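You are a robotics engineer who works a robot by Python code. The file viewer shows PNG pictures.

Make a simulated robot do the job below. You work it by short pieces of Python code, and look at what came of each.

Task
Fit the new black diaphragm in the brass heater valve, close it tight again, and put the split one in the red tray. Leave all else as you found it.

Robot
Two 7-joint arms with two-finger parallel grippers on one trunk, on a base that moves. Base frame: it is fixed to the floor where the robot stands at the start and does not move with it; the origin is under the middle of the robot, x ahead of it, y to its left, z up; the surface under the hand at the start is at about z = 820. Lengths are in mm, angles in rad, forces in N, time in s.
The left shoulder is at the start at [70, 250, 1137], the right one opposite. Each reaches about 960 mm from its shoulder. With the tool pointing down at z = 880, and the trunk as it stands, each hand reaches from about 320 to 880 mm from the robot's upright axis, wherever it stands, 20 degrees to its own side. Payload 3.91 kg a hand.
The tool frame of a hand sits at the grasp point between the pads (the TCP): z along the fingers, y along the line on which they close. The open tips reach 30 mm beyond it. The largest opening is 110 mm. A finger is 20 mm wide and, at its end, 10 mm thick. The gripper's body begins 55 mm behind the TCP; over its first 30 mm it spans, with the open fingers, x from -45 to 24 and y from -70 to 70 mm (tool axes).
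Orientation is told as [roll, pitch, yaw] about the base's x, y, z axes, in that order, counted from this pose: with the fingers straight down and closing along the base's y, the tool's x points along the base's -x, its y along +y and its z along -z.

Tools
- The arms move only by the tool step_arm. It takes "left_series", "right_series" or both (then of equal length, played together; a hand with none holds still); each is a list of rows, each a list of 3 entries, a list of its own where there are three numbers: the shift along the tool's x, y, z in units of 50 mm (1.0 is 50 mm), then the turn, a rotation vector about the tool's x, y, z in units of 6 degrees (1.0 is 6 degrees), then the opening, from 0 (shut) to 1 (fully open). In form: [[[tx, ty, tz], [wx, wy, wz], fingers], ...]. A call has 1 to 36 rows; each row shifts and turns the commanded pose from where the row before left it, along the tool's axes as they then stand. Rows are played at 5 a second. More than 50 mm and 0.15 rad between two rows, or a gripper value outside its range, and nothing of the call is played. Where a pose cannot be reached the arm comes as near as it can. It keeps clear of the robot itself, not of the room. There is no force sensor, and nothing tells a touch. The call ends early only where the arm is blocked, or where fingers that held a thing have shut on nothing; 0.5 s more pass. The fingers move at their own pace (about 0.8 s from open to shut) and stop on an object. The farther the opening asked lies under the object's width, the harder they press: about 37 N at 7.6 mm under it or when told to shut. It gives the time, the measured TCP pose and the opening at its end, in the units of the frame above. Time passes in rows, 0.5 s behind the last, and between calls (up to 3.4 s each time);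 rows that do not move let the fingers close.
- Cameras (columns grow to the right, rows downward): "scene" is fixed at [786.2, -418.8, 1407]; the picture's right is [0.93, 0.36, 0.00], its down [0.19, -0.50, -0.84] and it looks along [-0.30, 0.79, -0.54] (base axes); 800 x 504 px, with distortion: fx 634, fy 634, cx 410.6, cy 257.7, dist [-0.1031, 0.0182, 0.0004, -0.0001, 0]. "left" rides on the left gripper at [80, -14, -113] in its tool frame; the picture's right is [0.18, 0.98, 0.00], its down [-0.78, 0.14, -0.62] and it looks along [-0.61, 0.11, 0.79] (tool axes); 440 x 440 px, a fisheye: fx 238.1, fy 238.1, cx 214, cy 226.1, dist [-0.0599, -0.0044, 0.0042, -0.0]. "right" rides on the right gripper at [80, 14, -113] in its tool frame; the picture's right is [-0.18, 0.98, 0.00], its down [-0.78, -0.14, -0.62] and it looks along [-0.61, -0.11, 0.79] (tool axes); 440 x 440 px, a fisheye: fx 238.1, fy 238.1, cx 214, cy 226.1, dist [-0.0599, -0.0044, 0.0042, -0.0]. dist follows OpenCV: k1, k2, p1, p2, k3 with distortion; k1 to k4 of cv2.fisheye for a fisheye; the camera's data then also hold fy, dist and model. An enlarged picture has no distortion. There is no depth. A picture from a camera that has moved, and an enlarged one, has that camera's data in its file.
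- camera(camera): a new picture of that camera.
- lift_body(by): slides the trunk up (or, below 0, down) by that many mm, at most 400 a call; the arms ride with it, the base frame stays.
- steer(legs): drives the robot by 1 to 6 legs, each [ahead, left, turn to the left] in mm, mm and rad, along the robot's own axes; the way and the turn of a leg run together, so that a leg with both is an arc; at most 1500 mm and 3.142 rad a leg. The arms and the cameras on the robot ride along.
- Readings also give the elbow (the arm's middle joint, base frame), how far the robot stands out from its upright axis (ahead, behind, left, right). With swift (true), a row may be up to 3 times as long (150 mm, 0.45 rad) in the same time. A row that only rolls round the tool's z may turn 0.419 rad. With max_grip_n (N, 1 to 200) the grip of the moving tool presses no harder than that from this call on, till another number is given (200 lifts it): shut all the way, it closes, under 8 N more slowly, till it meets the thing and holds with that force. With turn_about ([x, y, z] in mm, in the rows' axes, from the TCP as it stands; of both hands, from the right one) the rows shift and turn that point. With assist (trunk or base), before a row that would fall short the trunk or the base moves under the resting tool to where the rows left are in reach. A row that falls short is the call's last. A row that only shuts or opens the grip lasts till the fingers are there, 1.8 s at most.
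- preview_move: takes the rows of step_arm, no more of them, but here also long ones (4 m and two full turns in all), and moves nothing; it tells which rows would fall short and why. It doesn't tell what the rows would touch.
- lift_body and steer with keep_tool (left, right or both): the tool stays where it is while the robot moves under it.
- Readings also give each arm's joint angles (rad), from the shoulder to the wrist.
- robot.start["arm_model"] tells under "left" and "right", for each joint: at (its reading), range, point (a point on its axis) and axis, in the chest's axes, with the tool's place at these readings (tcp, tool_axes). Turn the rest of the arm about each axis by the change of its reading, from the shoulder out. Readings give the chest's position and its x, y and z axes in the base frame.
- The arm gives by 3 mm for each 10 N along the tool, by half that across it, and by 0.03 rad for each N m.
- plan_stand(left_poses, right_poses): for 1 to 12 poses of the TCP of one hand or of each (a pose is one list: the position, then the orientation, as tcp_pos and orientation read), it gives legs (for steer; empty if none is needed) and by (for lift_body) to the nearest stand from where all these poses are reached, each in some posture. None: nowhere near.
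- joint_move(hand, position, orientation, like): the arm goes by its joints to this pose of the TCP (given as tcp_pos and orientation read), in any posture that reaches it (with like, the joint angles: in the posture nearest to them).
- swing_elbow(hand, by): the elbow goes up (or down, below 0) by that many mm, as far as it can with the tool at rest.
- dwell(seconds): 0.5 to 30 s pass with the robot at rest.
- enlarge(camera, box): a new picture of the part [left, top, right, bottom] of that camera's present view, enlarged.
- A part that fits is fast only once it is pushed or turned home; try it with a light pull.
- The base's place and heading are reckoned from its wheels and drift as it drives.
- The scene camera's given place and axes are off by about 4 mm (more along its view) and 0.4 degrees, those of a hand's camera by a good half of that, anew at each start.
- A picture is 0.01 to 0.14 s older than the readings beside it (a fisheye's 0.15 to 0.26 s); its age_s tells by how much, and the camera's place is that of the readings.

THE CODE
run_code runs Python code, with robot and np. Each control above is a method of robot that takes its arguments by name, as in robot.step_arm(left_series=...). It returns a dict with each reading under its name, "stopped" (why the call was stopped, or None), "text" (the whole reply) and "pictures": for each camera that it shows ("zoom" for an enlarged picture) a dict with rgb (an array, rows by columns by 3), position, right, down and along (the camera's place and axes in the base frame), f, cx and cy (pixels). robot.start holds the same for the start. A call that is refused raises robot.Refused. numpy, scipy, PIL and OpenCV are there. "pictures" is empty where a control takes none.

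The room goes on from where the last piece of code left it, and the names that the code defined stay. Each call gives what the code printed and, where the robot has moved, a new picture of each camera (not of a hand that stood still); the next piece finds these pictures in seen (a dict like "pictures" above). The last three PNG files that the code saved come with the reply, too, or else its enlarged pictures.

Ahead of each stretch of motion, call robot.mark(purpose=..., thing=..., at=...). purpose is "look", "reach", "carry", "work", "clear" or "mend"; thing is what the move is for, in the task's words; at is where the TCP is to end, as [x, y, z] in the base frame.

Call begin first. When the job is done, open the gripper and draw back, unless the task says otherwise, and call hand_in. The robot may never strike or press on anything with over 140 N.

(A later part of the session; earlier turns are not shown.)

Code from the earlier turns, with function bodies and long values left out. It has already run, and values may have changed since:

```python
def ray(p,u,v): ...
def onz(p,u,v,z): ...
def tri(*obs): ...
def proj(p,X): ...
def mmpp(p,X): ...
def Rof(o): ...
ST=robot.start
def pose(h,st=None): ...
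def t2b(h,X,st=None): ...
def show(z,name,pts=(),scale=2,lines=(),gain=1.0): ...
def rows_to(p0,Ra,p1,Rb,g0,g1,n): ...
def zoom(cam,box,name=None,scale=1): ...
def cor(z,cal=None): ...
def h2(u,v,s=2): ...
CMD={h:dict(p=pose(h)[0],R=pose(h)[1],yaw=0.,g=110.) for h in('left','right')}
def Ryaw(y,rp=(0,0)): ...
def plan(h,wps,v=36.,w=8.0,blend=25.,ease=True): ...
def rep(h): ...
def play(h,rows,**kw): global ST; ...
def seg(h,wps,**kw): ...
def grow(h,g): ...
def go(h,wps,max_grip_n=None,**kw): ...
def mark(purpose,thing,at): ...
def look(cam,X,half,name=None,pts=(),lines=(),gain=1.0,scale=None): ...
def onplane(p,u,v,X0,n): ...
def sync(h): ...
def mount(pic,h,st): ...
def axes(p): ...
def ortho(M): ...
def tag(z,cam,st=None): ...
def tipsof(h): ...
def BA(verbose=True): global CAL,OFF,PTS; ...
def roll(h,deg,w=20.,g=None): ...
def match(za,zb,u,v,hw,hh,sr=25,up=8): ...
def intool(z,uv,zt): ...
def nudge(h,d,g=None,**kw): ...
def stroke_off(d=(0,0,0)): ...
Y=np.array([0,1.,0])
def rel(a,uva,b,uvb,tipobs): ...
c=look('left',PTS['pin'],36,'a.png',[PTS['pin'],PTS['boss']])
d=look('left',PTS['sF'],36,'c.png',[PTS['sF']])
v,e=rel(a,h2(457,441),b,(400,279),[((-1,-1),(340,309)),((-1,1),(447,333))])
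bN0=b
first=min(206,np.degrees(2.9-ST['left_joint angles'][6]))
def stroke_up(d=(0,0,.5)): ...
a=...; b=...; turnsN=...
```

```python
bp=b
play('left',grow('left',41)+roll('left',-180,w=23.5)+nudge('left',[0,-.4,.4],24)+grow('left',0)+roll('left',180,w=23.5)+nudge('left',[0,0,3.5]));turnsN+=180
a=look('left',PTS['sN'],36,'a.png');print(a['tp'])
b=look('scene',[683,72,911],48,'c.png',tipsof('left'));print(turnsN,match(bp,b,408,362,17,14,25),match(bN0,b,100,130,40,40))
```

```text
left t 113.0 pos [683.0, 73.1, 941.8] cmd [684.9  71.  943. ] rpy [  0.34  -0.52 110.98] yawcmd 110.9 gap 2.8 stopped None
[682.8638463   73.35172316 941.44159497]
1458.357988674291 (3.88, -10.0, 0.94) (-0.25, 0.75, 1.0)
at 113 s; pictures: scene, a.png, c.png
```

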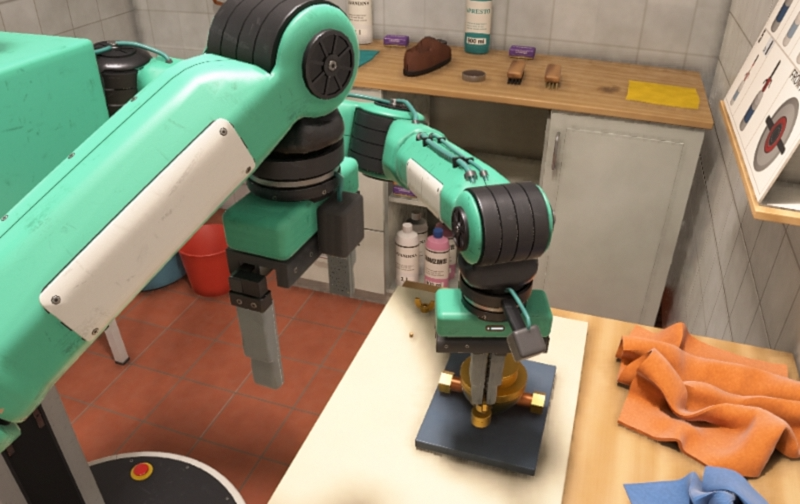

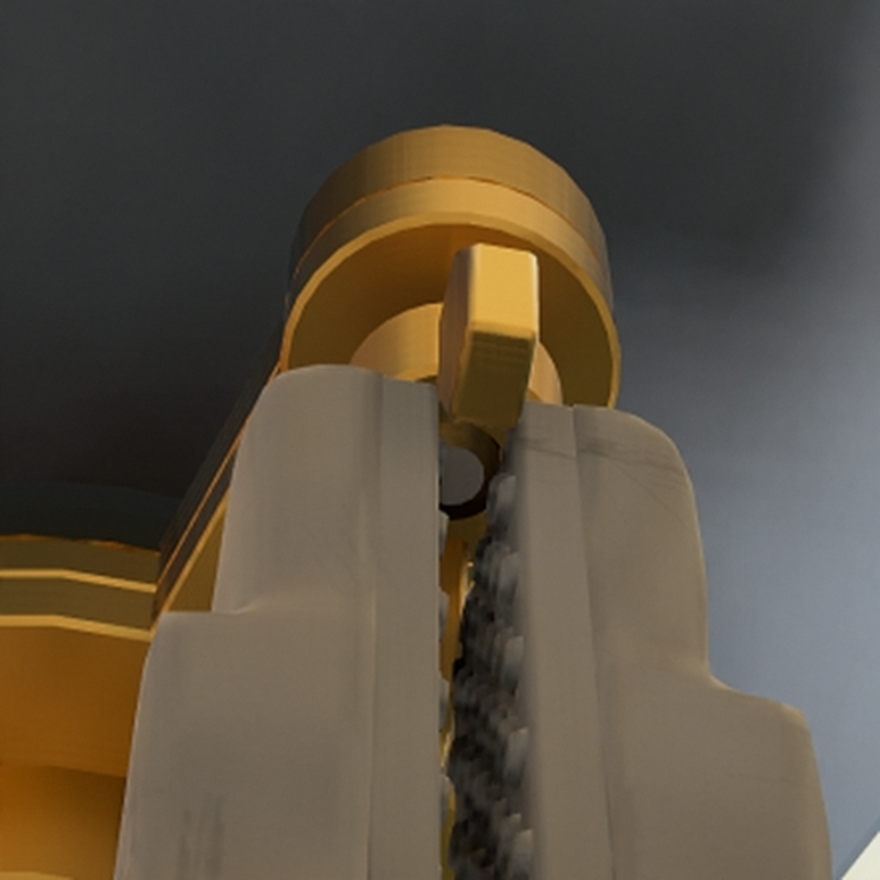

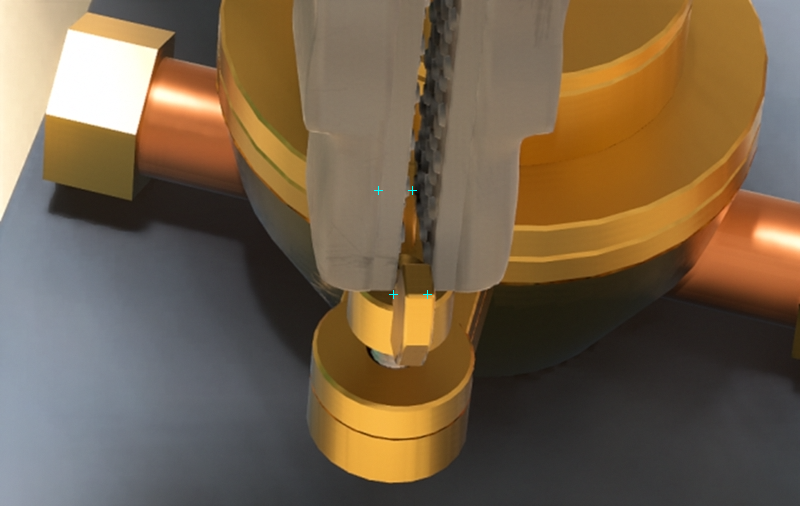

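```python
print(intool(a,h2(501,328),22.9))
mark('carry','near wing nut to its peg',[540.5,235.3,876.5])
play('left',nudge('left',[-.8,0,14],v=10))
assert ST['left_tcp_pos'][2]>953 and ST['left_finger_gap']>2
c=look('scene',[683,72,911],48,'c.png');m=match(bN0,c,100,130,40,40);print(m);assert abs(m[1])<3
p=CMD['left']['p']
go('left',[(p+[-5,0,45],104,None),([600,130,1002],55,None),([542,235,960],5,None),([542,235,905],2.5,None)])
a=look('left',PTS['pN'],36,'a.png',[PTS['pN']]);print(a['tp'])
b=look('scene',PTS['pN']+[0,0,20],48,'b.png',tipsof('left')+[PTS['pN']])
```

```text
[17.07 -0.09 22.9 ]
left t 114.0 pos [682.6, 71.8, 958.0] cmd [684.1  71.  957. ] rpy [  0.17   0.11 110.92] yawcmd 110.9 gap 2.8 stopped None
(-0.38, 0.75, 1.0)
left t 117.8 pos [541.8, 237.7, 906.0] cmd [542. 235. 905.] rpy [0.06 0.17 2.58] yawcmd 2.5 gap 2.8 stopped None
[541.9017235  238.13270512 905.5127746 ]
at 118 s; pictures: scene, left, c.png, a.png, b.png
```

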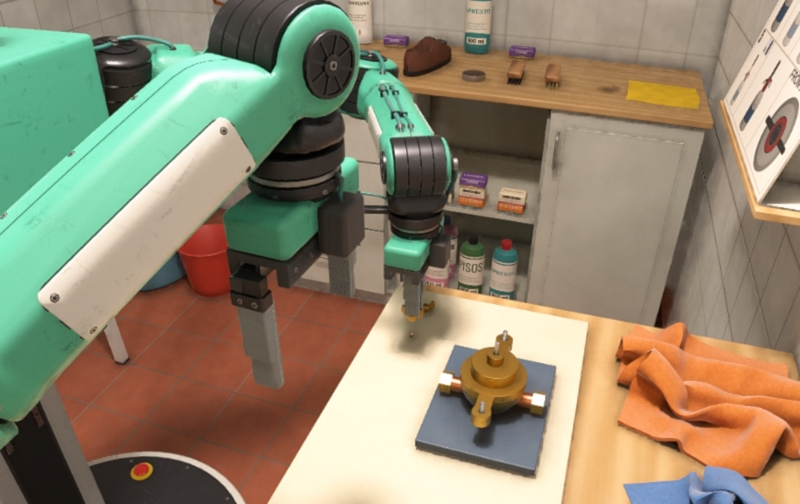

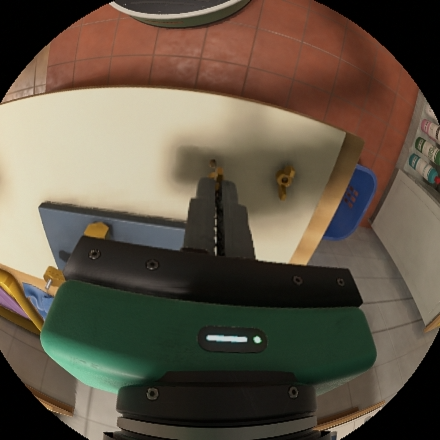

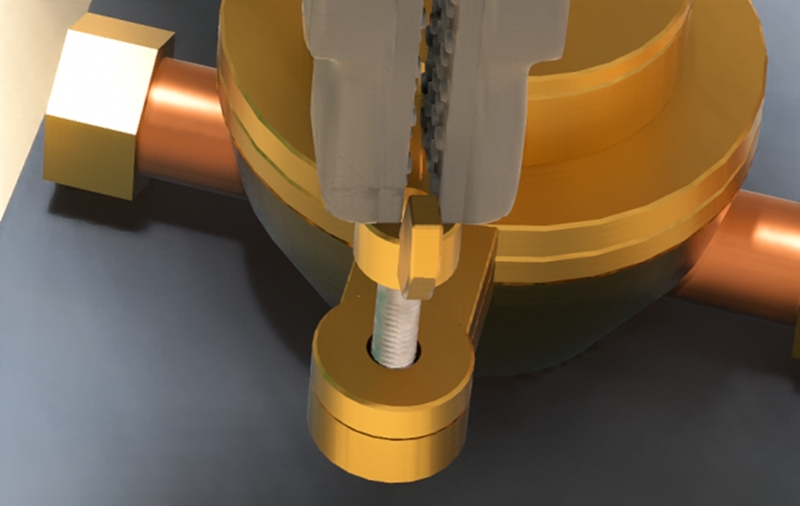

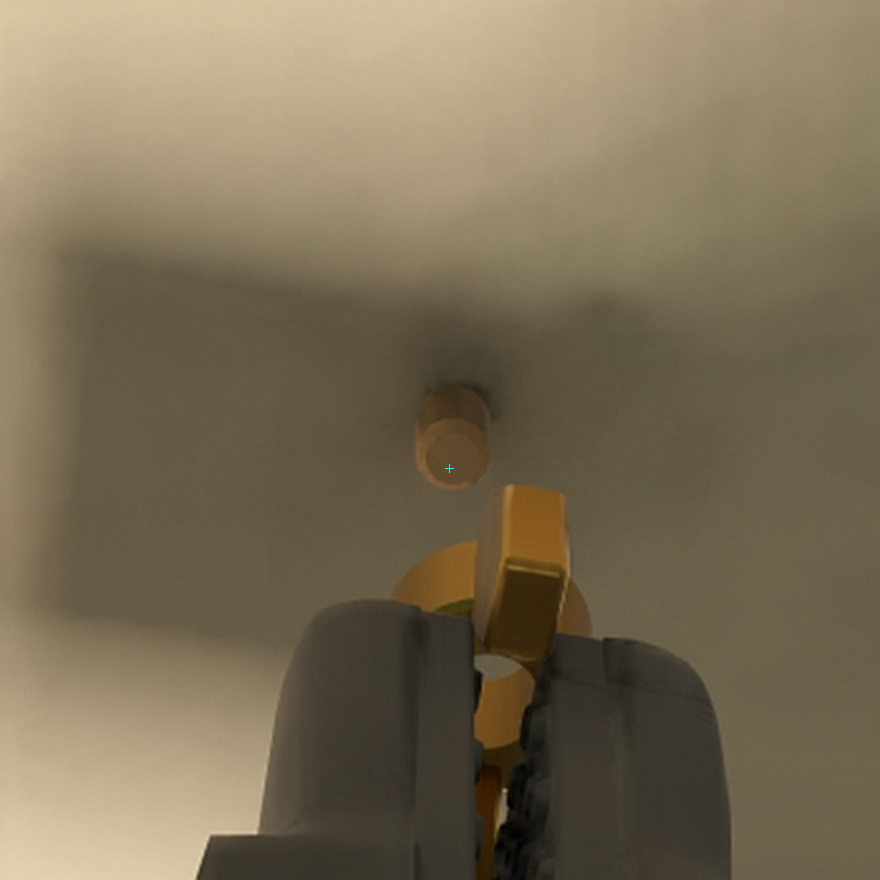

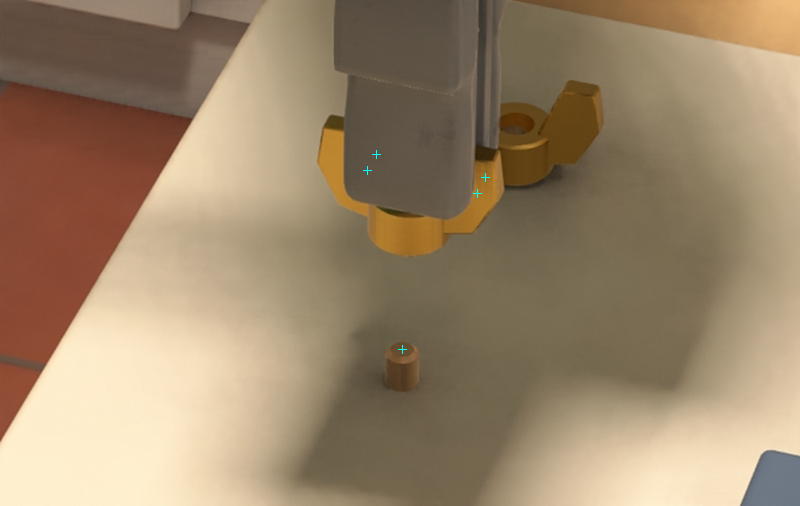

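```python
pt=intool(a,h2(452,458),66.4);d1=a['tR']@(pt-[1.5,.3,66.4]);print(d1)
B=cor(b);n_=onplane(B,406.5,234,PTS['pN']-[0,d1[1],0],Y);p_=onplane(B,401.5,349,PTS['pN'],Y);print(p_-n_)
dd=p_-n_
play('left',nudge('left',[dd[0]-.8,dd[1]-.6,dd[2]+2.5],v=16))
a=look('left',PTS['pN'],36,'a.png',[PTS['pN']]);print(a['tp'])
b=look('scene',PTS['pN']+[0,0,20],48,'b.png',[PTS['pN']])
```

```text
[-2.27508747 -3.01664714  0.00412884]
[  0.36002348  -3.01664714 -22.52546718]
left t 118.7 pos [540.3, 230.1, 885.4] cmd [541.6 231.4 885. ] rpy [-0.06  0.17  2.64] yawcmd 2.5 gap 2.8 stopped None
[540.8625318  230.52755272 885.19260984]
at 119 s; pictures: scene, left, a.png, b.png
```

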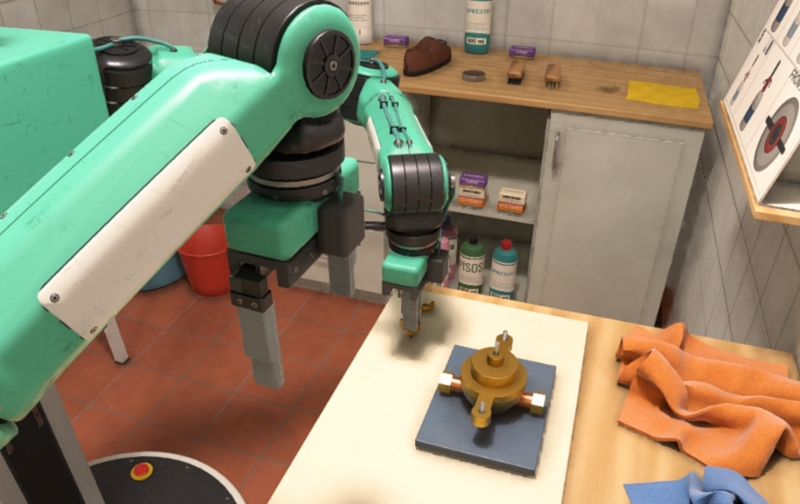

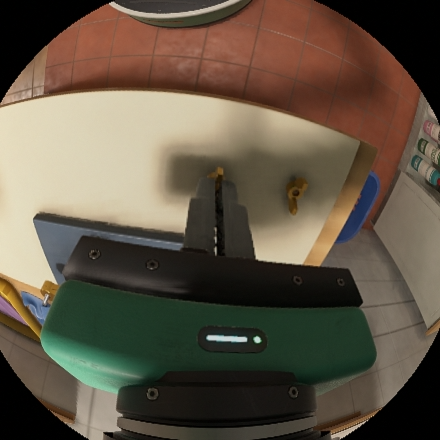

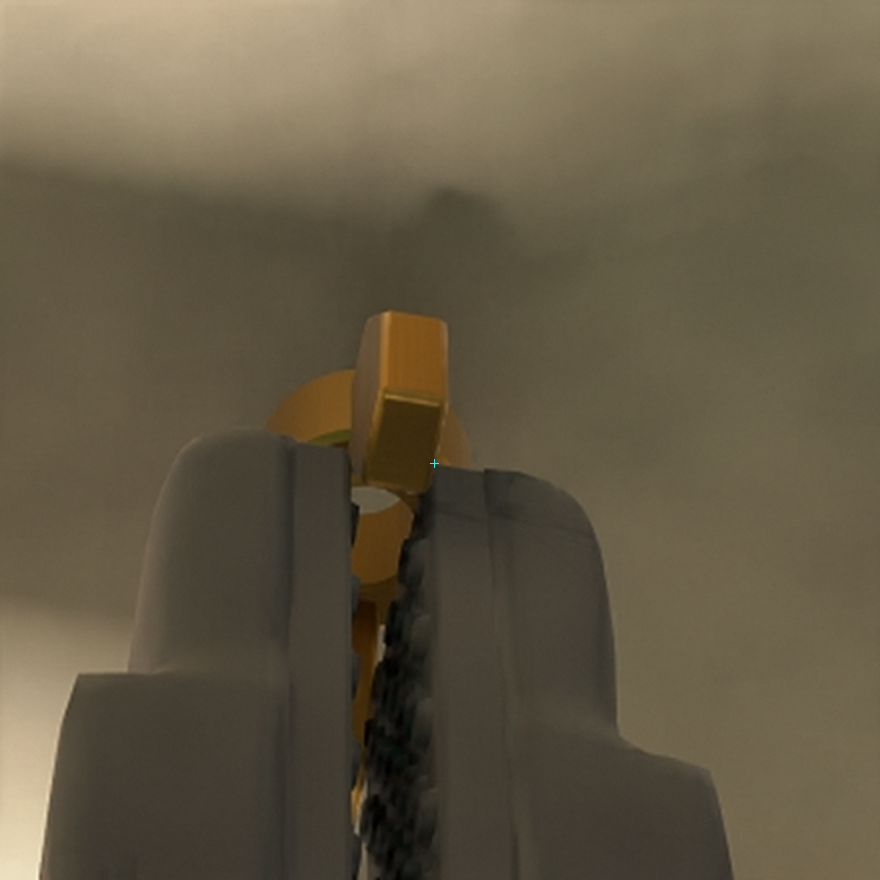

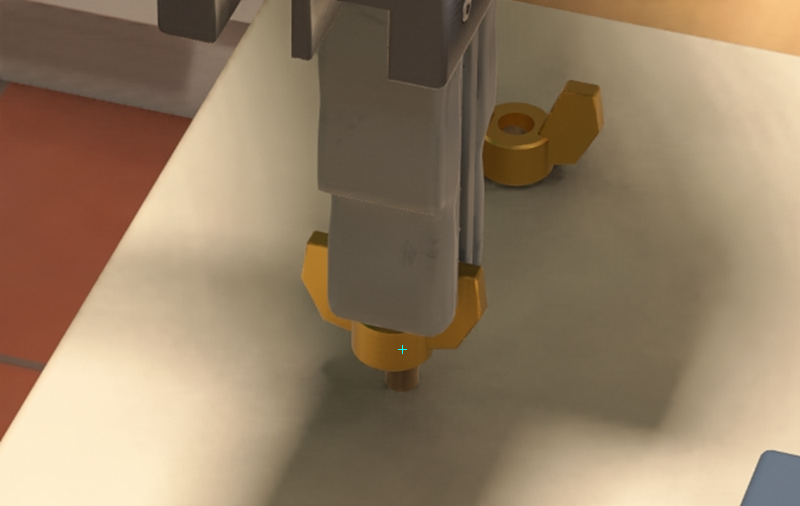

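```python
c=look('left',PTS['pF'],36,'a.png',[PTS['pF'],PTS['pF']+[0,0,2]])
B=cor(b)
for dy in(3.5,4.5,5.5): print(dy,p_-onplane(B,391,350,PTS['pN']-[0,dy,0],Y))
```

```text
3.5 [ 0.60930105  3.5        -2.27128997]
4.5 [ 0.23639209  4.5        -3.14254817]
5.5 [-0.13651687  5.5        -4.01380637]
at 119 s; pictures: a.png
```

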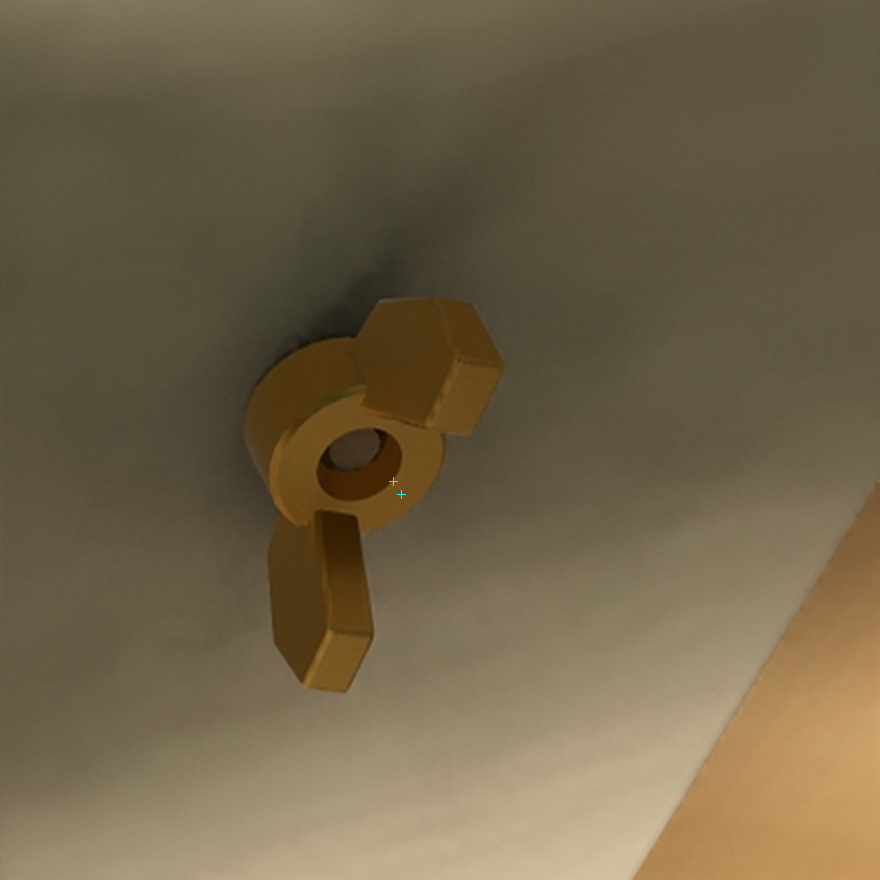

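```python
def settle(h='left',s=.5):
    global ST
    ST={**ST,**robot.dwell(seconds=s)};rep(h)
def still(h,n=2): return [[[0,0,0],[0,0,0],CMD[h]['g']/110]]*n
settle()
c=look('left',PTS['pF'],36,'c.png',[PTS['pF'],PTS['pF']+[0,0,2]])
a=look('left',PTS['pN'],36,'a.png',[PTS['pN']]);print(a['tp'])
b=look('scene',PTS['pN']+[0,0,20],48,'b.png',[PTS['pN']])
```

```text
left t 119.2 pos [540.2, 230.1, 885.7] cmd [541.6 231.4 885. ] rpy [-0.06  0.17  2.64] yawcmd 2.5 gap 2.8 stopped None
[540.7710703  230.56402108 885.54639472]
at 119 s; pictures: scene, c.png, a.png, b.png
```

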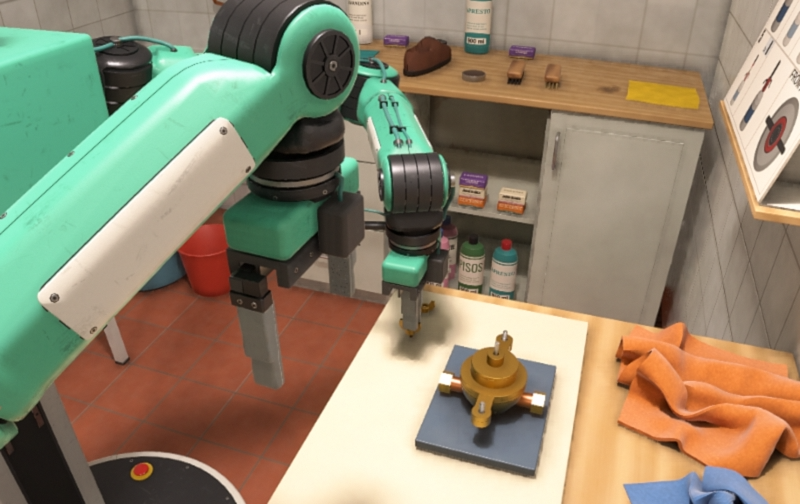

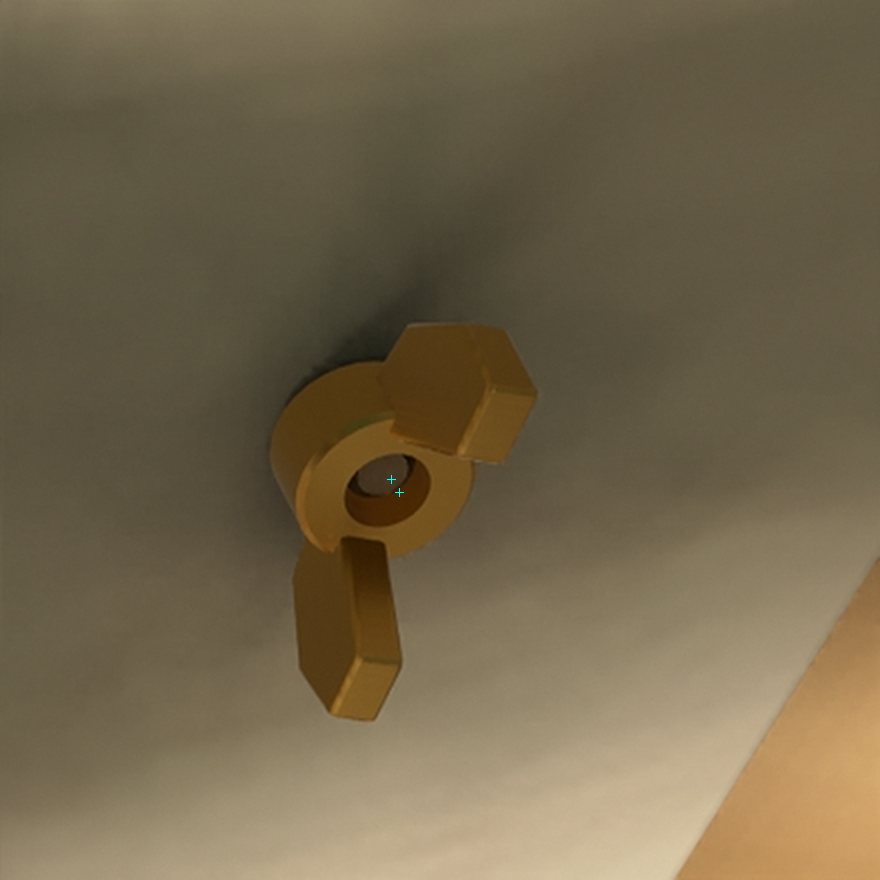

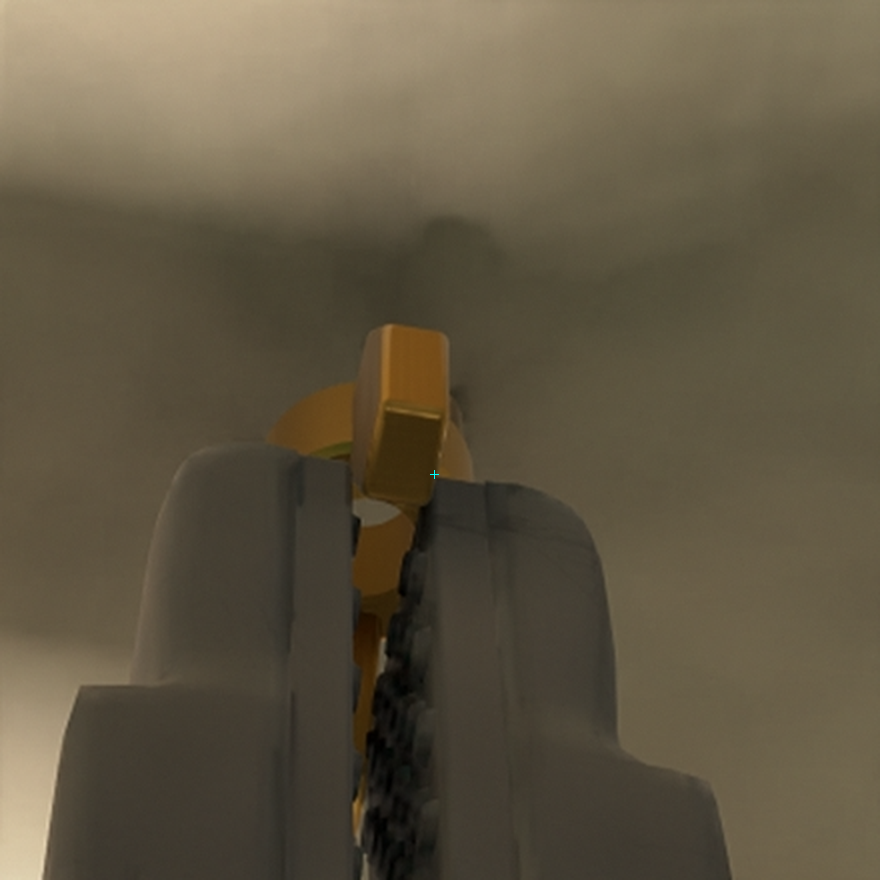

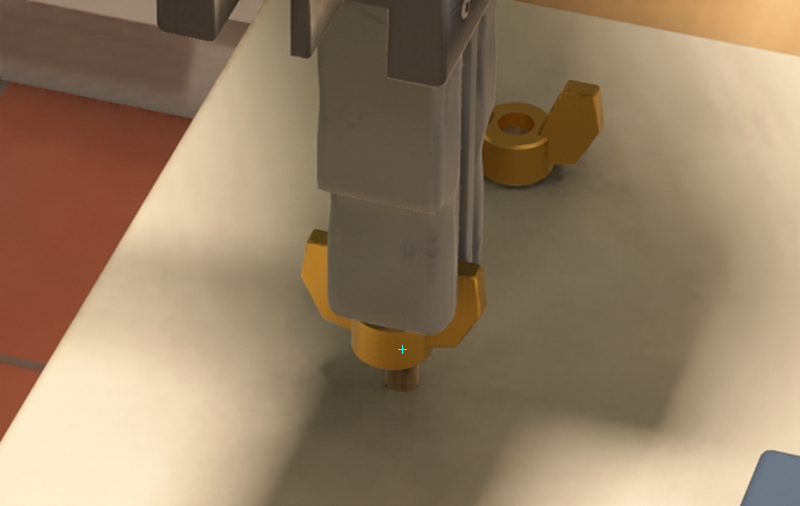

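```python
bp=b
play('left',nudge('left',[.3,3.7,-.8],v=6)+still('left',1))
a=look('left',PTS['pN'],36,'a.png',[PTS['pN']]);print(a['tp'])
b=look('scene',PTS['pN']+[0,0,20],48,'c.png',[PTS['pN']]);m=match(bp,b,465,300,25,45,25);print(m)
assert abs(391+m[0]-401.5)<5 and abs(a['tp'][1]-234.7)<1.5
play('left',nudge('left',[0,0,-8.3],v=8))
a=look('left',PTS['pN'],36);print(a['tp'])
b=look('scene',PTS['pN']+[0,0,20],48,'b.png',[PTS['pN']-[0,0,6.8]])
```

```text
left t 120.1 pos [541.3, 236.3, 885.7] cmd [541.9 235.1 884.2] rpy [-0.06  0.17  2.64] yawcmd 2.5 gap 2.8 stopped None
[541.70996935 235.70315841 884.72894422]
(7.75, -12.62, 0.99)
left t 121.0 pos [541.5, 236.5, 877.3] cmd [541.9 235.1 875.9] rpy [-0.11  0.17  2.64] yawcmd 2.5 gap 2.8 stopped None
[541.2762711  235.96744366 876.52674313]
at 121 s; pictures: scene, left, a.png, c.png, b.png
```

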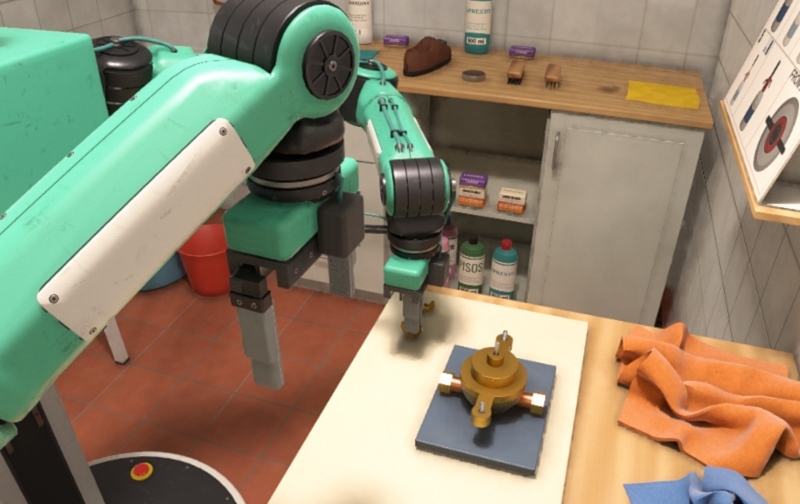

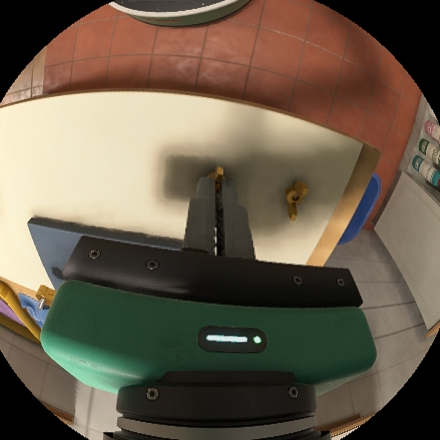

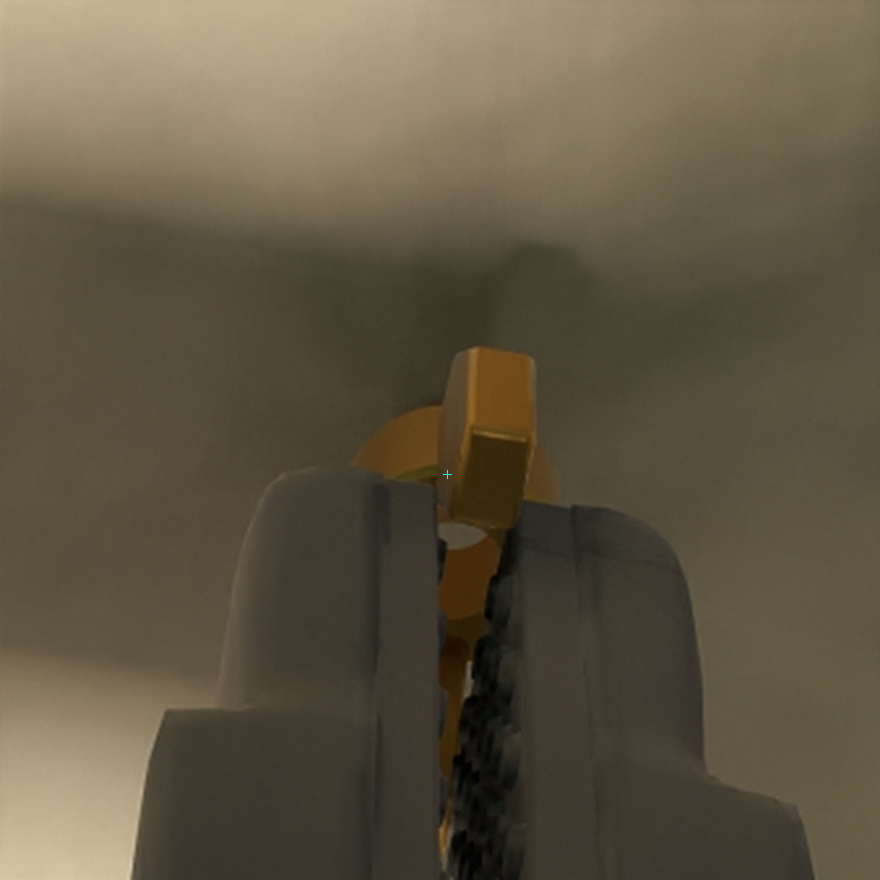

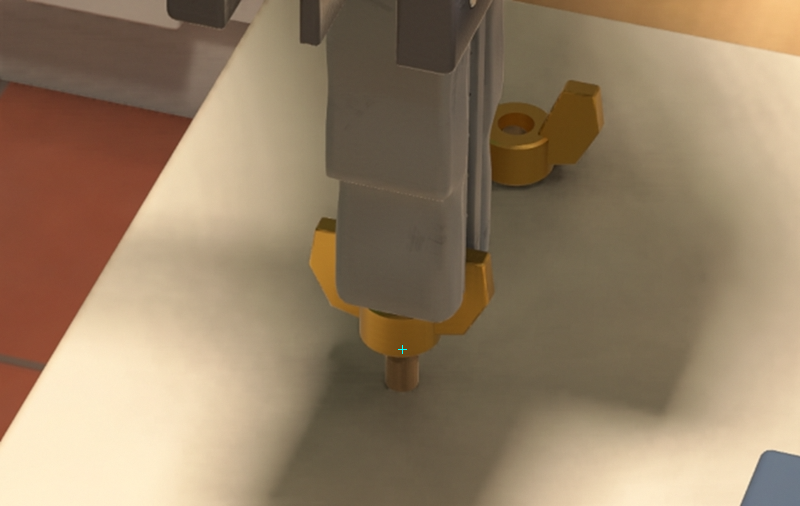

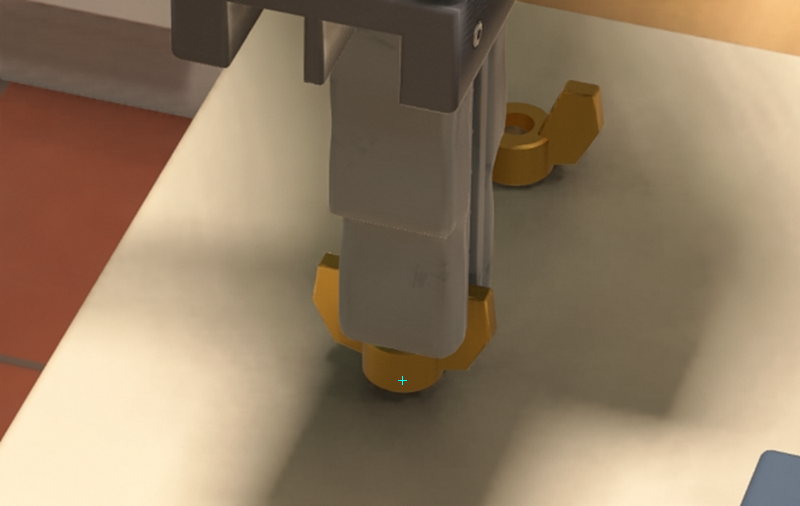

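```python
mark('clear','near wing nut on its peg',[541,236,920])
play('left',nudge('left',[-.4,-.5,-1.0])+grow('left',22))
PEGN_CMD=CMD['left']['p'].copy()
mark('reach','cover of the brass heater valve',[680.3,138.1,925.5])
p=CMD['left']['p']
play('left',seg('left',[(p+[0,0,35],None,26),(p+[25,-15,112],None,55),([681.5,137.5,990],None,70),([681.5,137.5,945],None,70)])+still('left',2))
a=look('left',PTS['boss'],110,'a.png',[PTS['boss'],PTS['pin'],PTS['sN'],PTS['sF']]);print(a['tp'])
b=look('scene',PTS['boss']-[0,0,15],90,'b.png',tipsof('left'))
c=look('scene',(PTS['pN']+PTS['pF'])/2,48,'c.png')
```

```text
left t 121.8 pos [541.9, 236.4, 875.5] cmd [541.5 234.6 874.9] rpy [-0.23  0.17  2.64] yawcmd 2.5 gap 21.9 stopped None
left t 124.4 pos [679.8, 139.7, 946.4] cmd [681.5 137.5 945. ] rpy [-0.11 -0.17  2.58] yawcmd 2.5 gap 70.2 stopped None
[680.31685195 139.14660756 945.3056806 ]
at 124 s; pictures: scene, left, a.png, b.png, c.png
```

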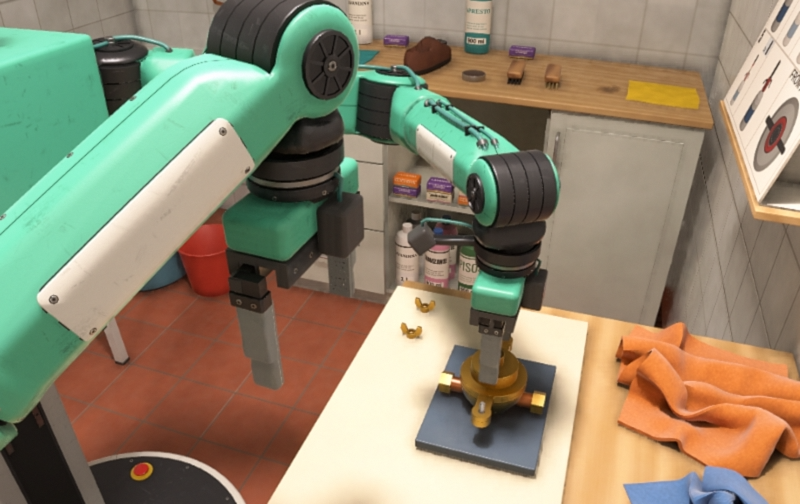

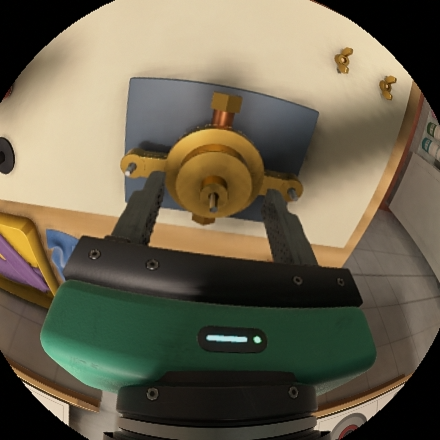

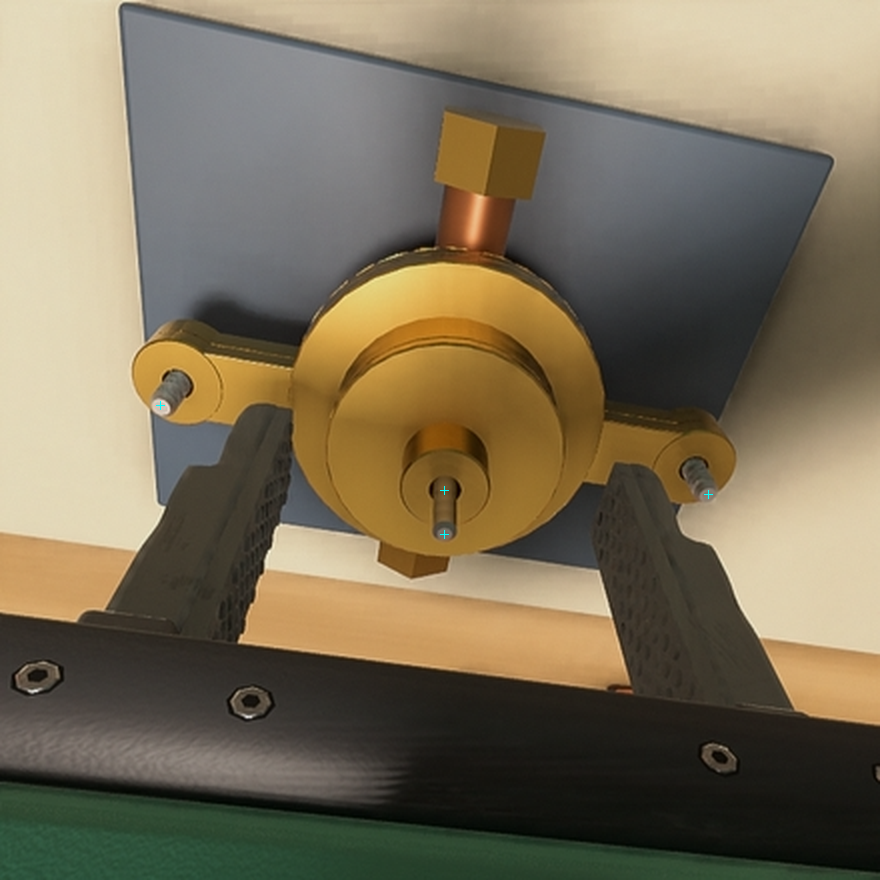

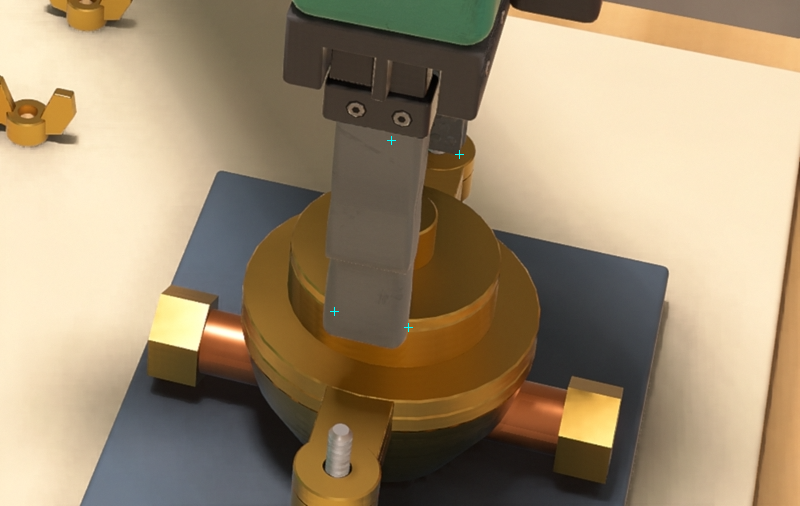

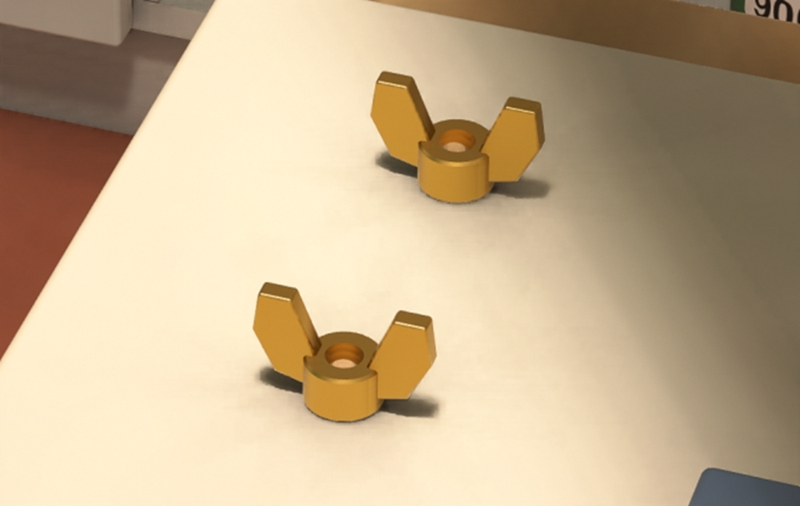

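```python
play('left',nudge('left',[0,-.9,-19.7],64,v=16)+grow('left',0))
def cover_pics(tagname=None):
    n=look('left',PTS['sN'],36,'a.png',[PTS['sN']]);f=look('left',PTS['sF'],36,'b.png',[PTS['sF']]);m=zoom('left',[170,150,260,240]);s=look('scene',[683,72,911],48)
    show(cor(m),'c.png',[PTS['pin'],PTS['boss']]);print(n['tp'])
    return dict(n=n,f=f,m=m,s=s,cmd=CMD['left']['p'].copy(),st=dict(ST))
REF0=cover_pics()
```

```text
left t 126.2 pos [680.9, 137.9, 925.1] cmd [681.5 136.6 925.3] rpy [-0.11 -0.06  2.64] yawcmd 2.5 gap 55.9 stopped None
[681.08698538 137.61324148 925.62356848]
at 126 s; pictures: scene, left, a.png, b.png, c.png
```

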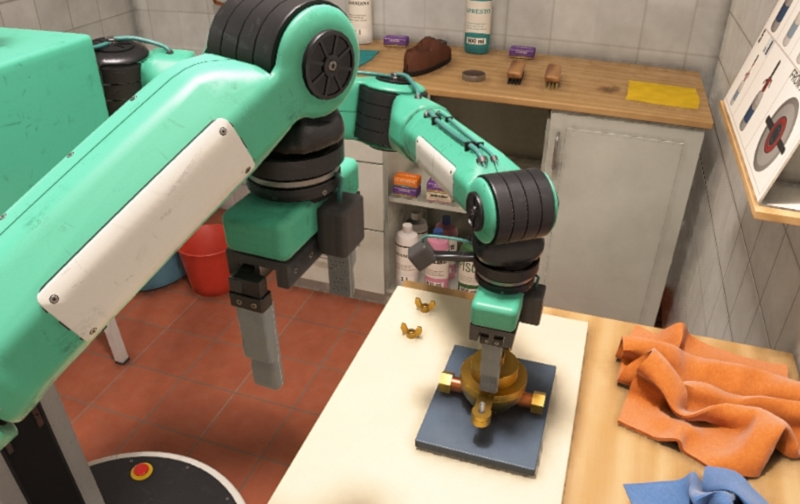

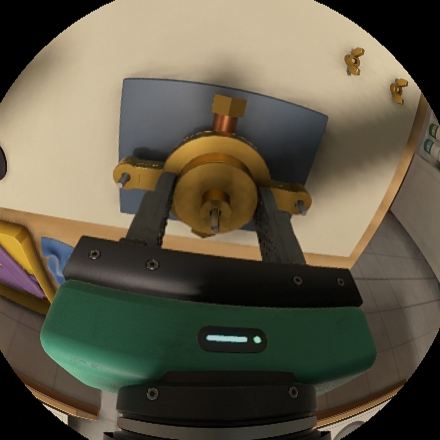

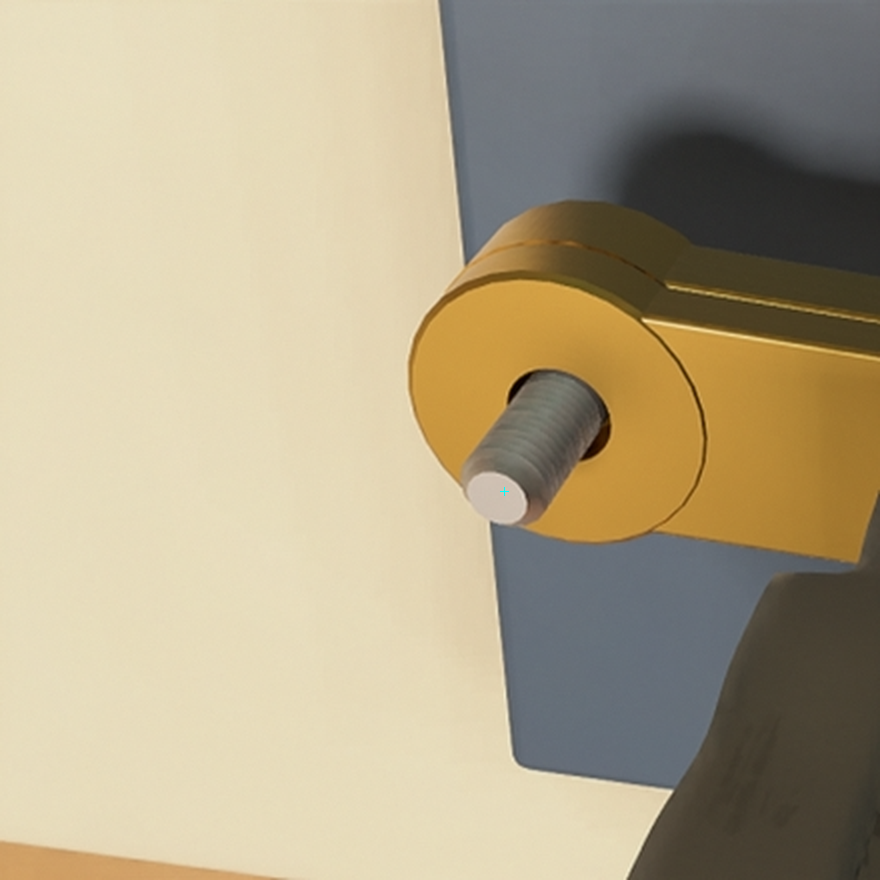

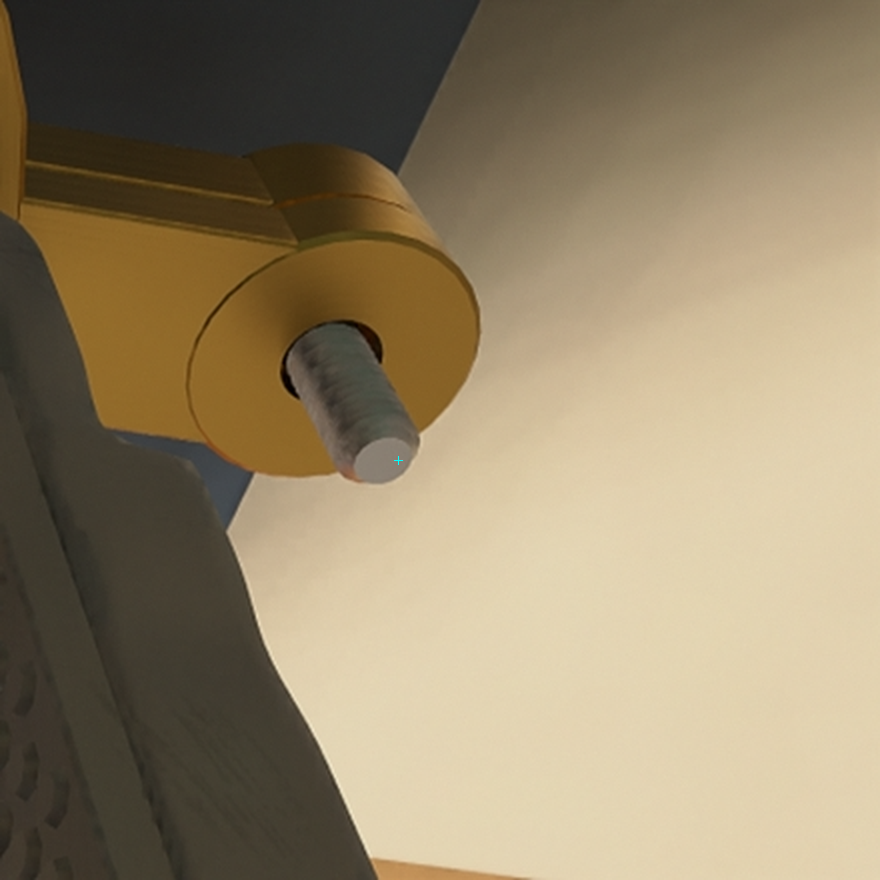

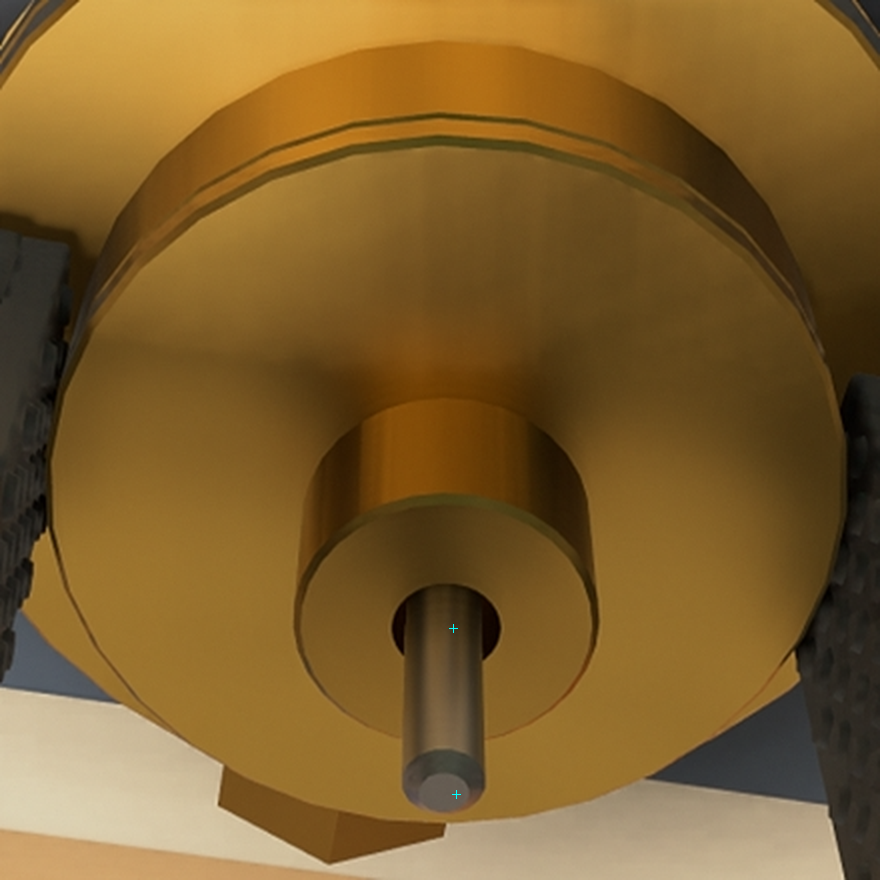

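```python
mark('carry','cover of the valve, lifted off',[680.5,138,995])
play('left',nudge('left',[0,0,24],v=7)+still('left',1))
REF1=cover_pics()
b=look('scene',PTS['boss']-[0,0,15],90,'d.png')
```

```text
left t 128.1 pos [679.2, 138.0, 948.1] cmd [681.5 136.6 949.3] rpy [-0.11  0.    2.64] yawcmd 2.5 gap 55.9 stopped None
[679.84707956 137.69772801 948.47821669]
at 128 s; pictures: scene, left, b.png, c.png, d.png
```

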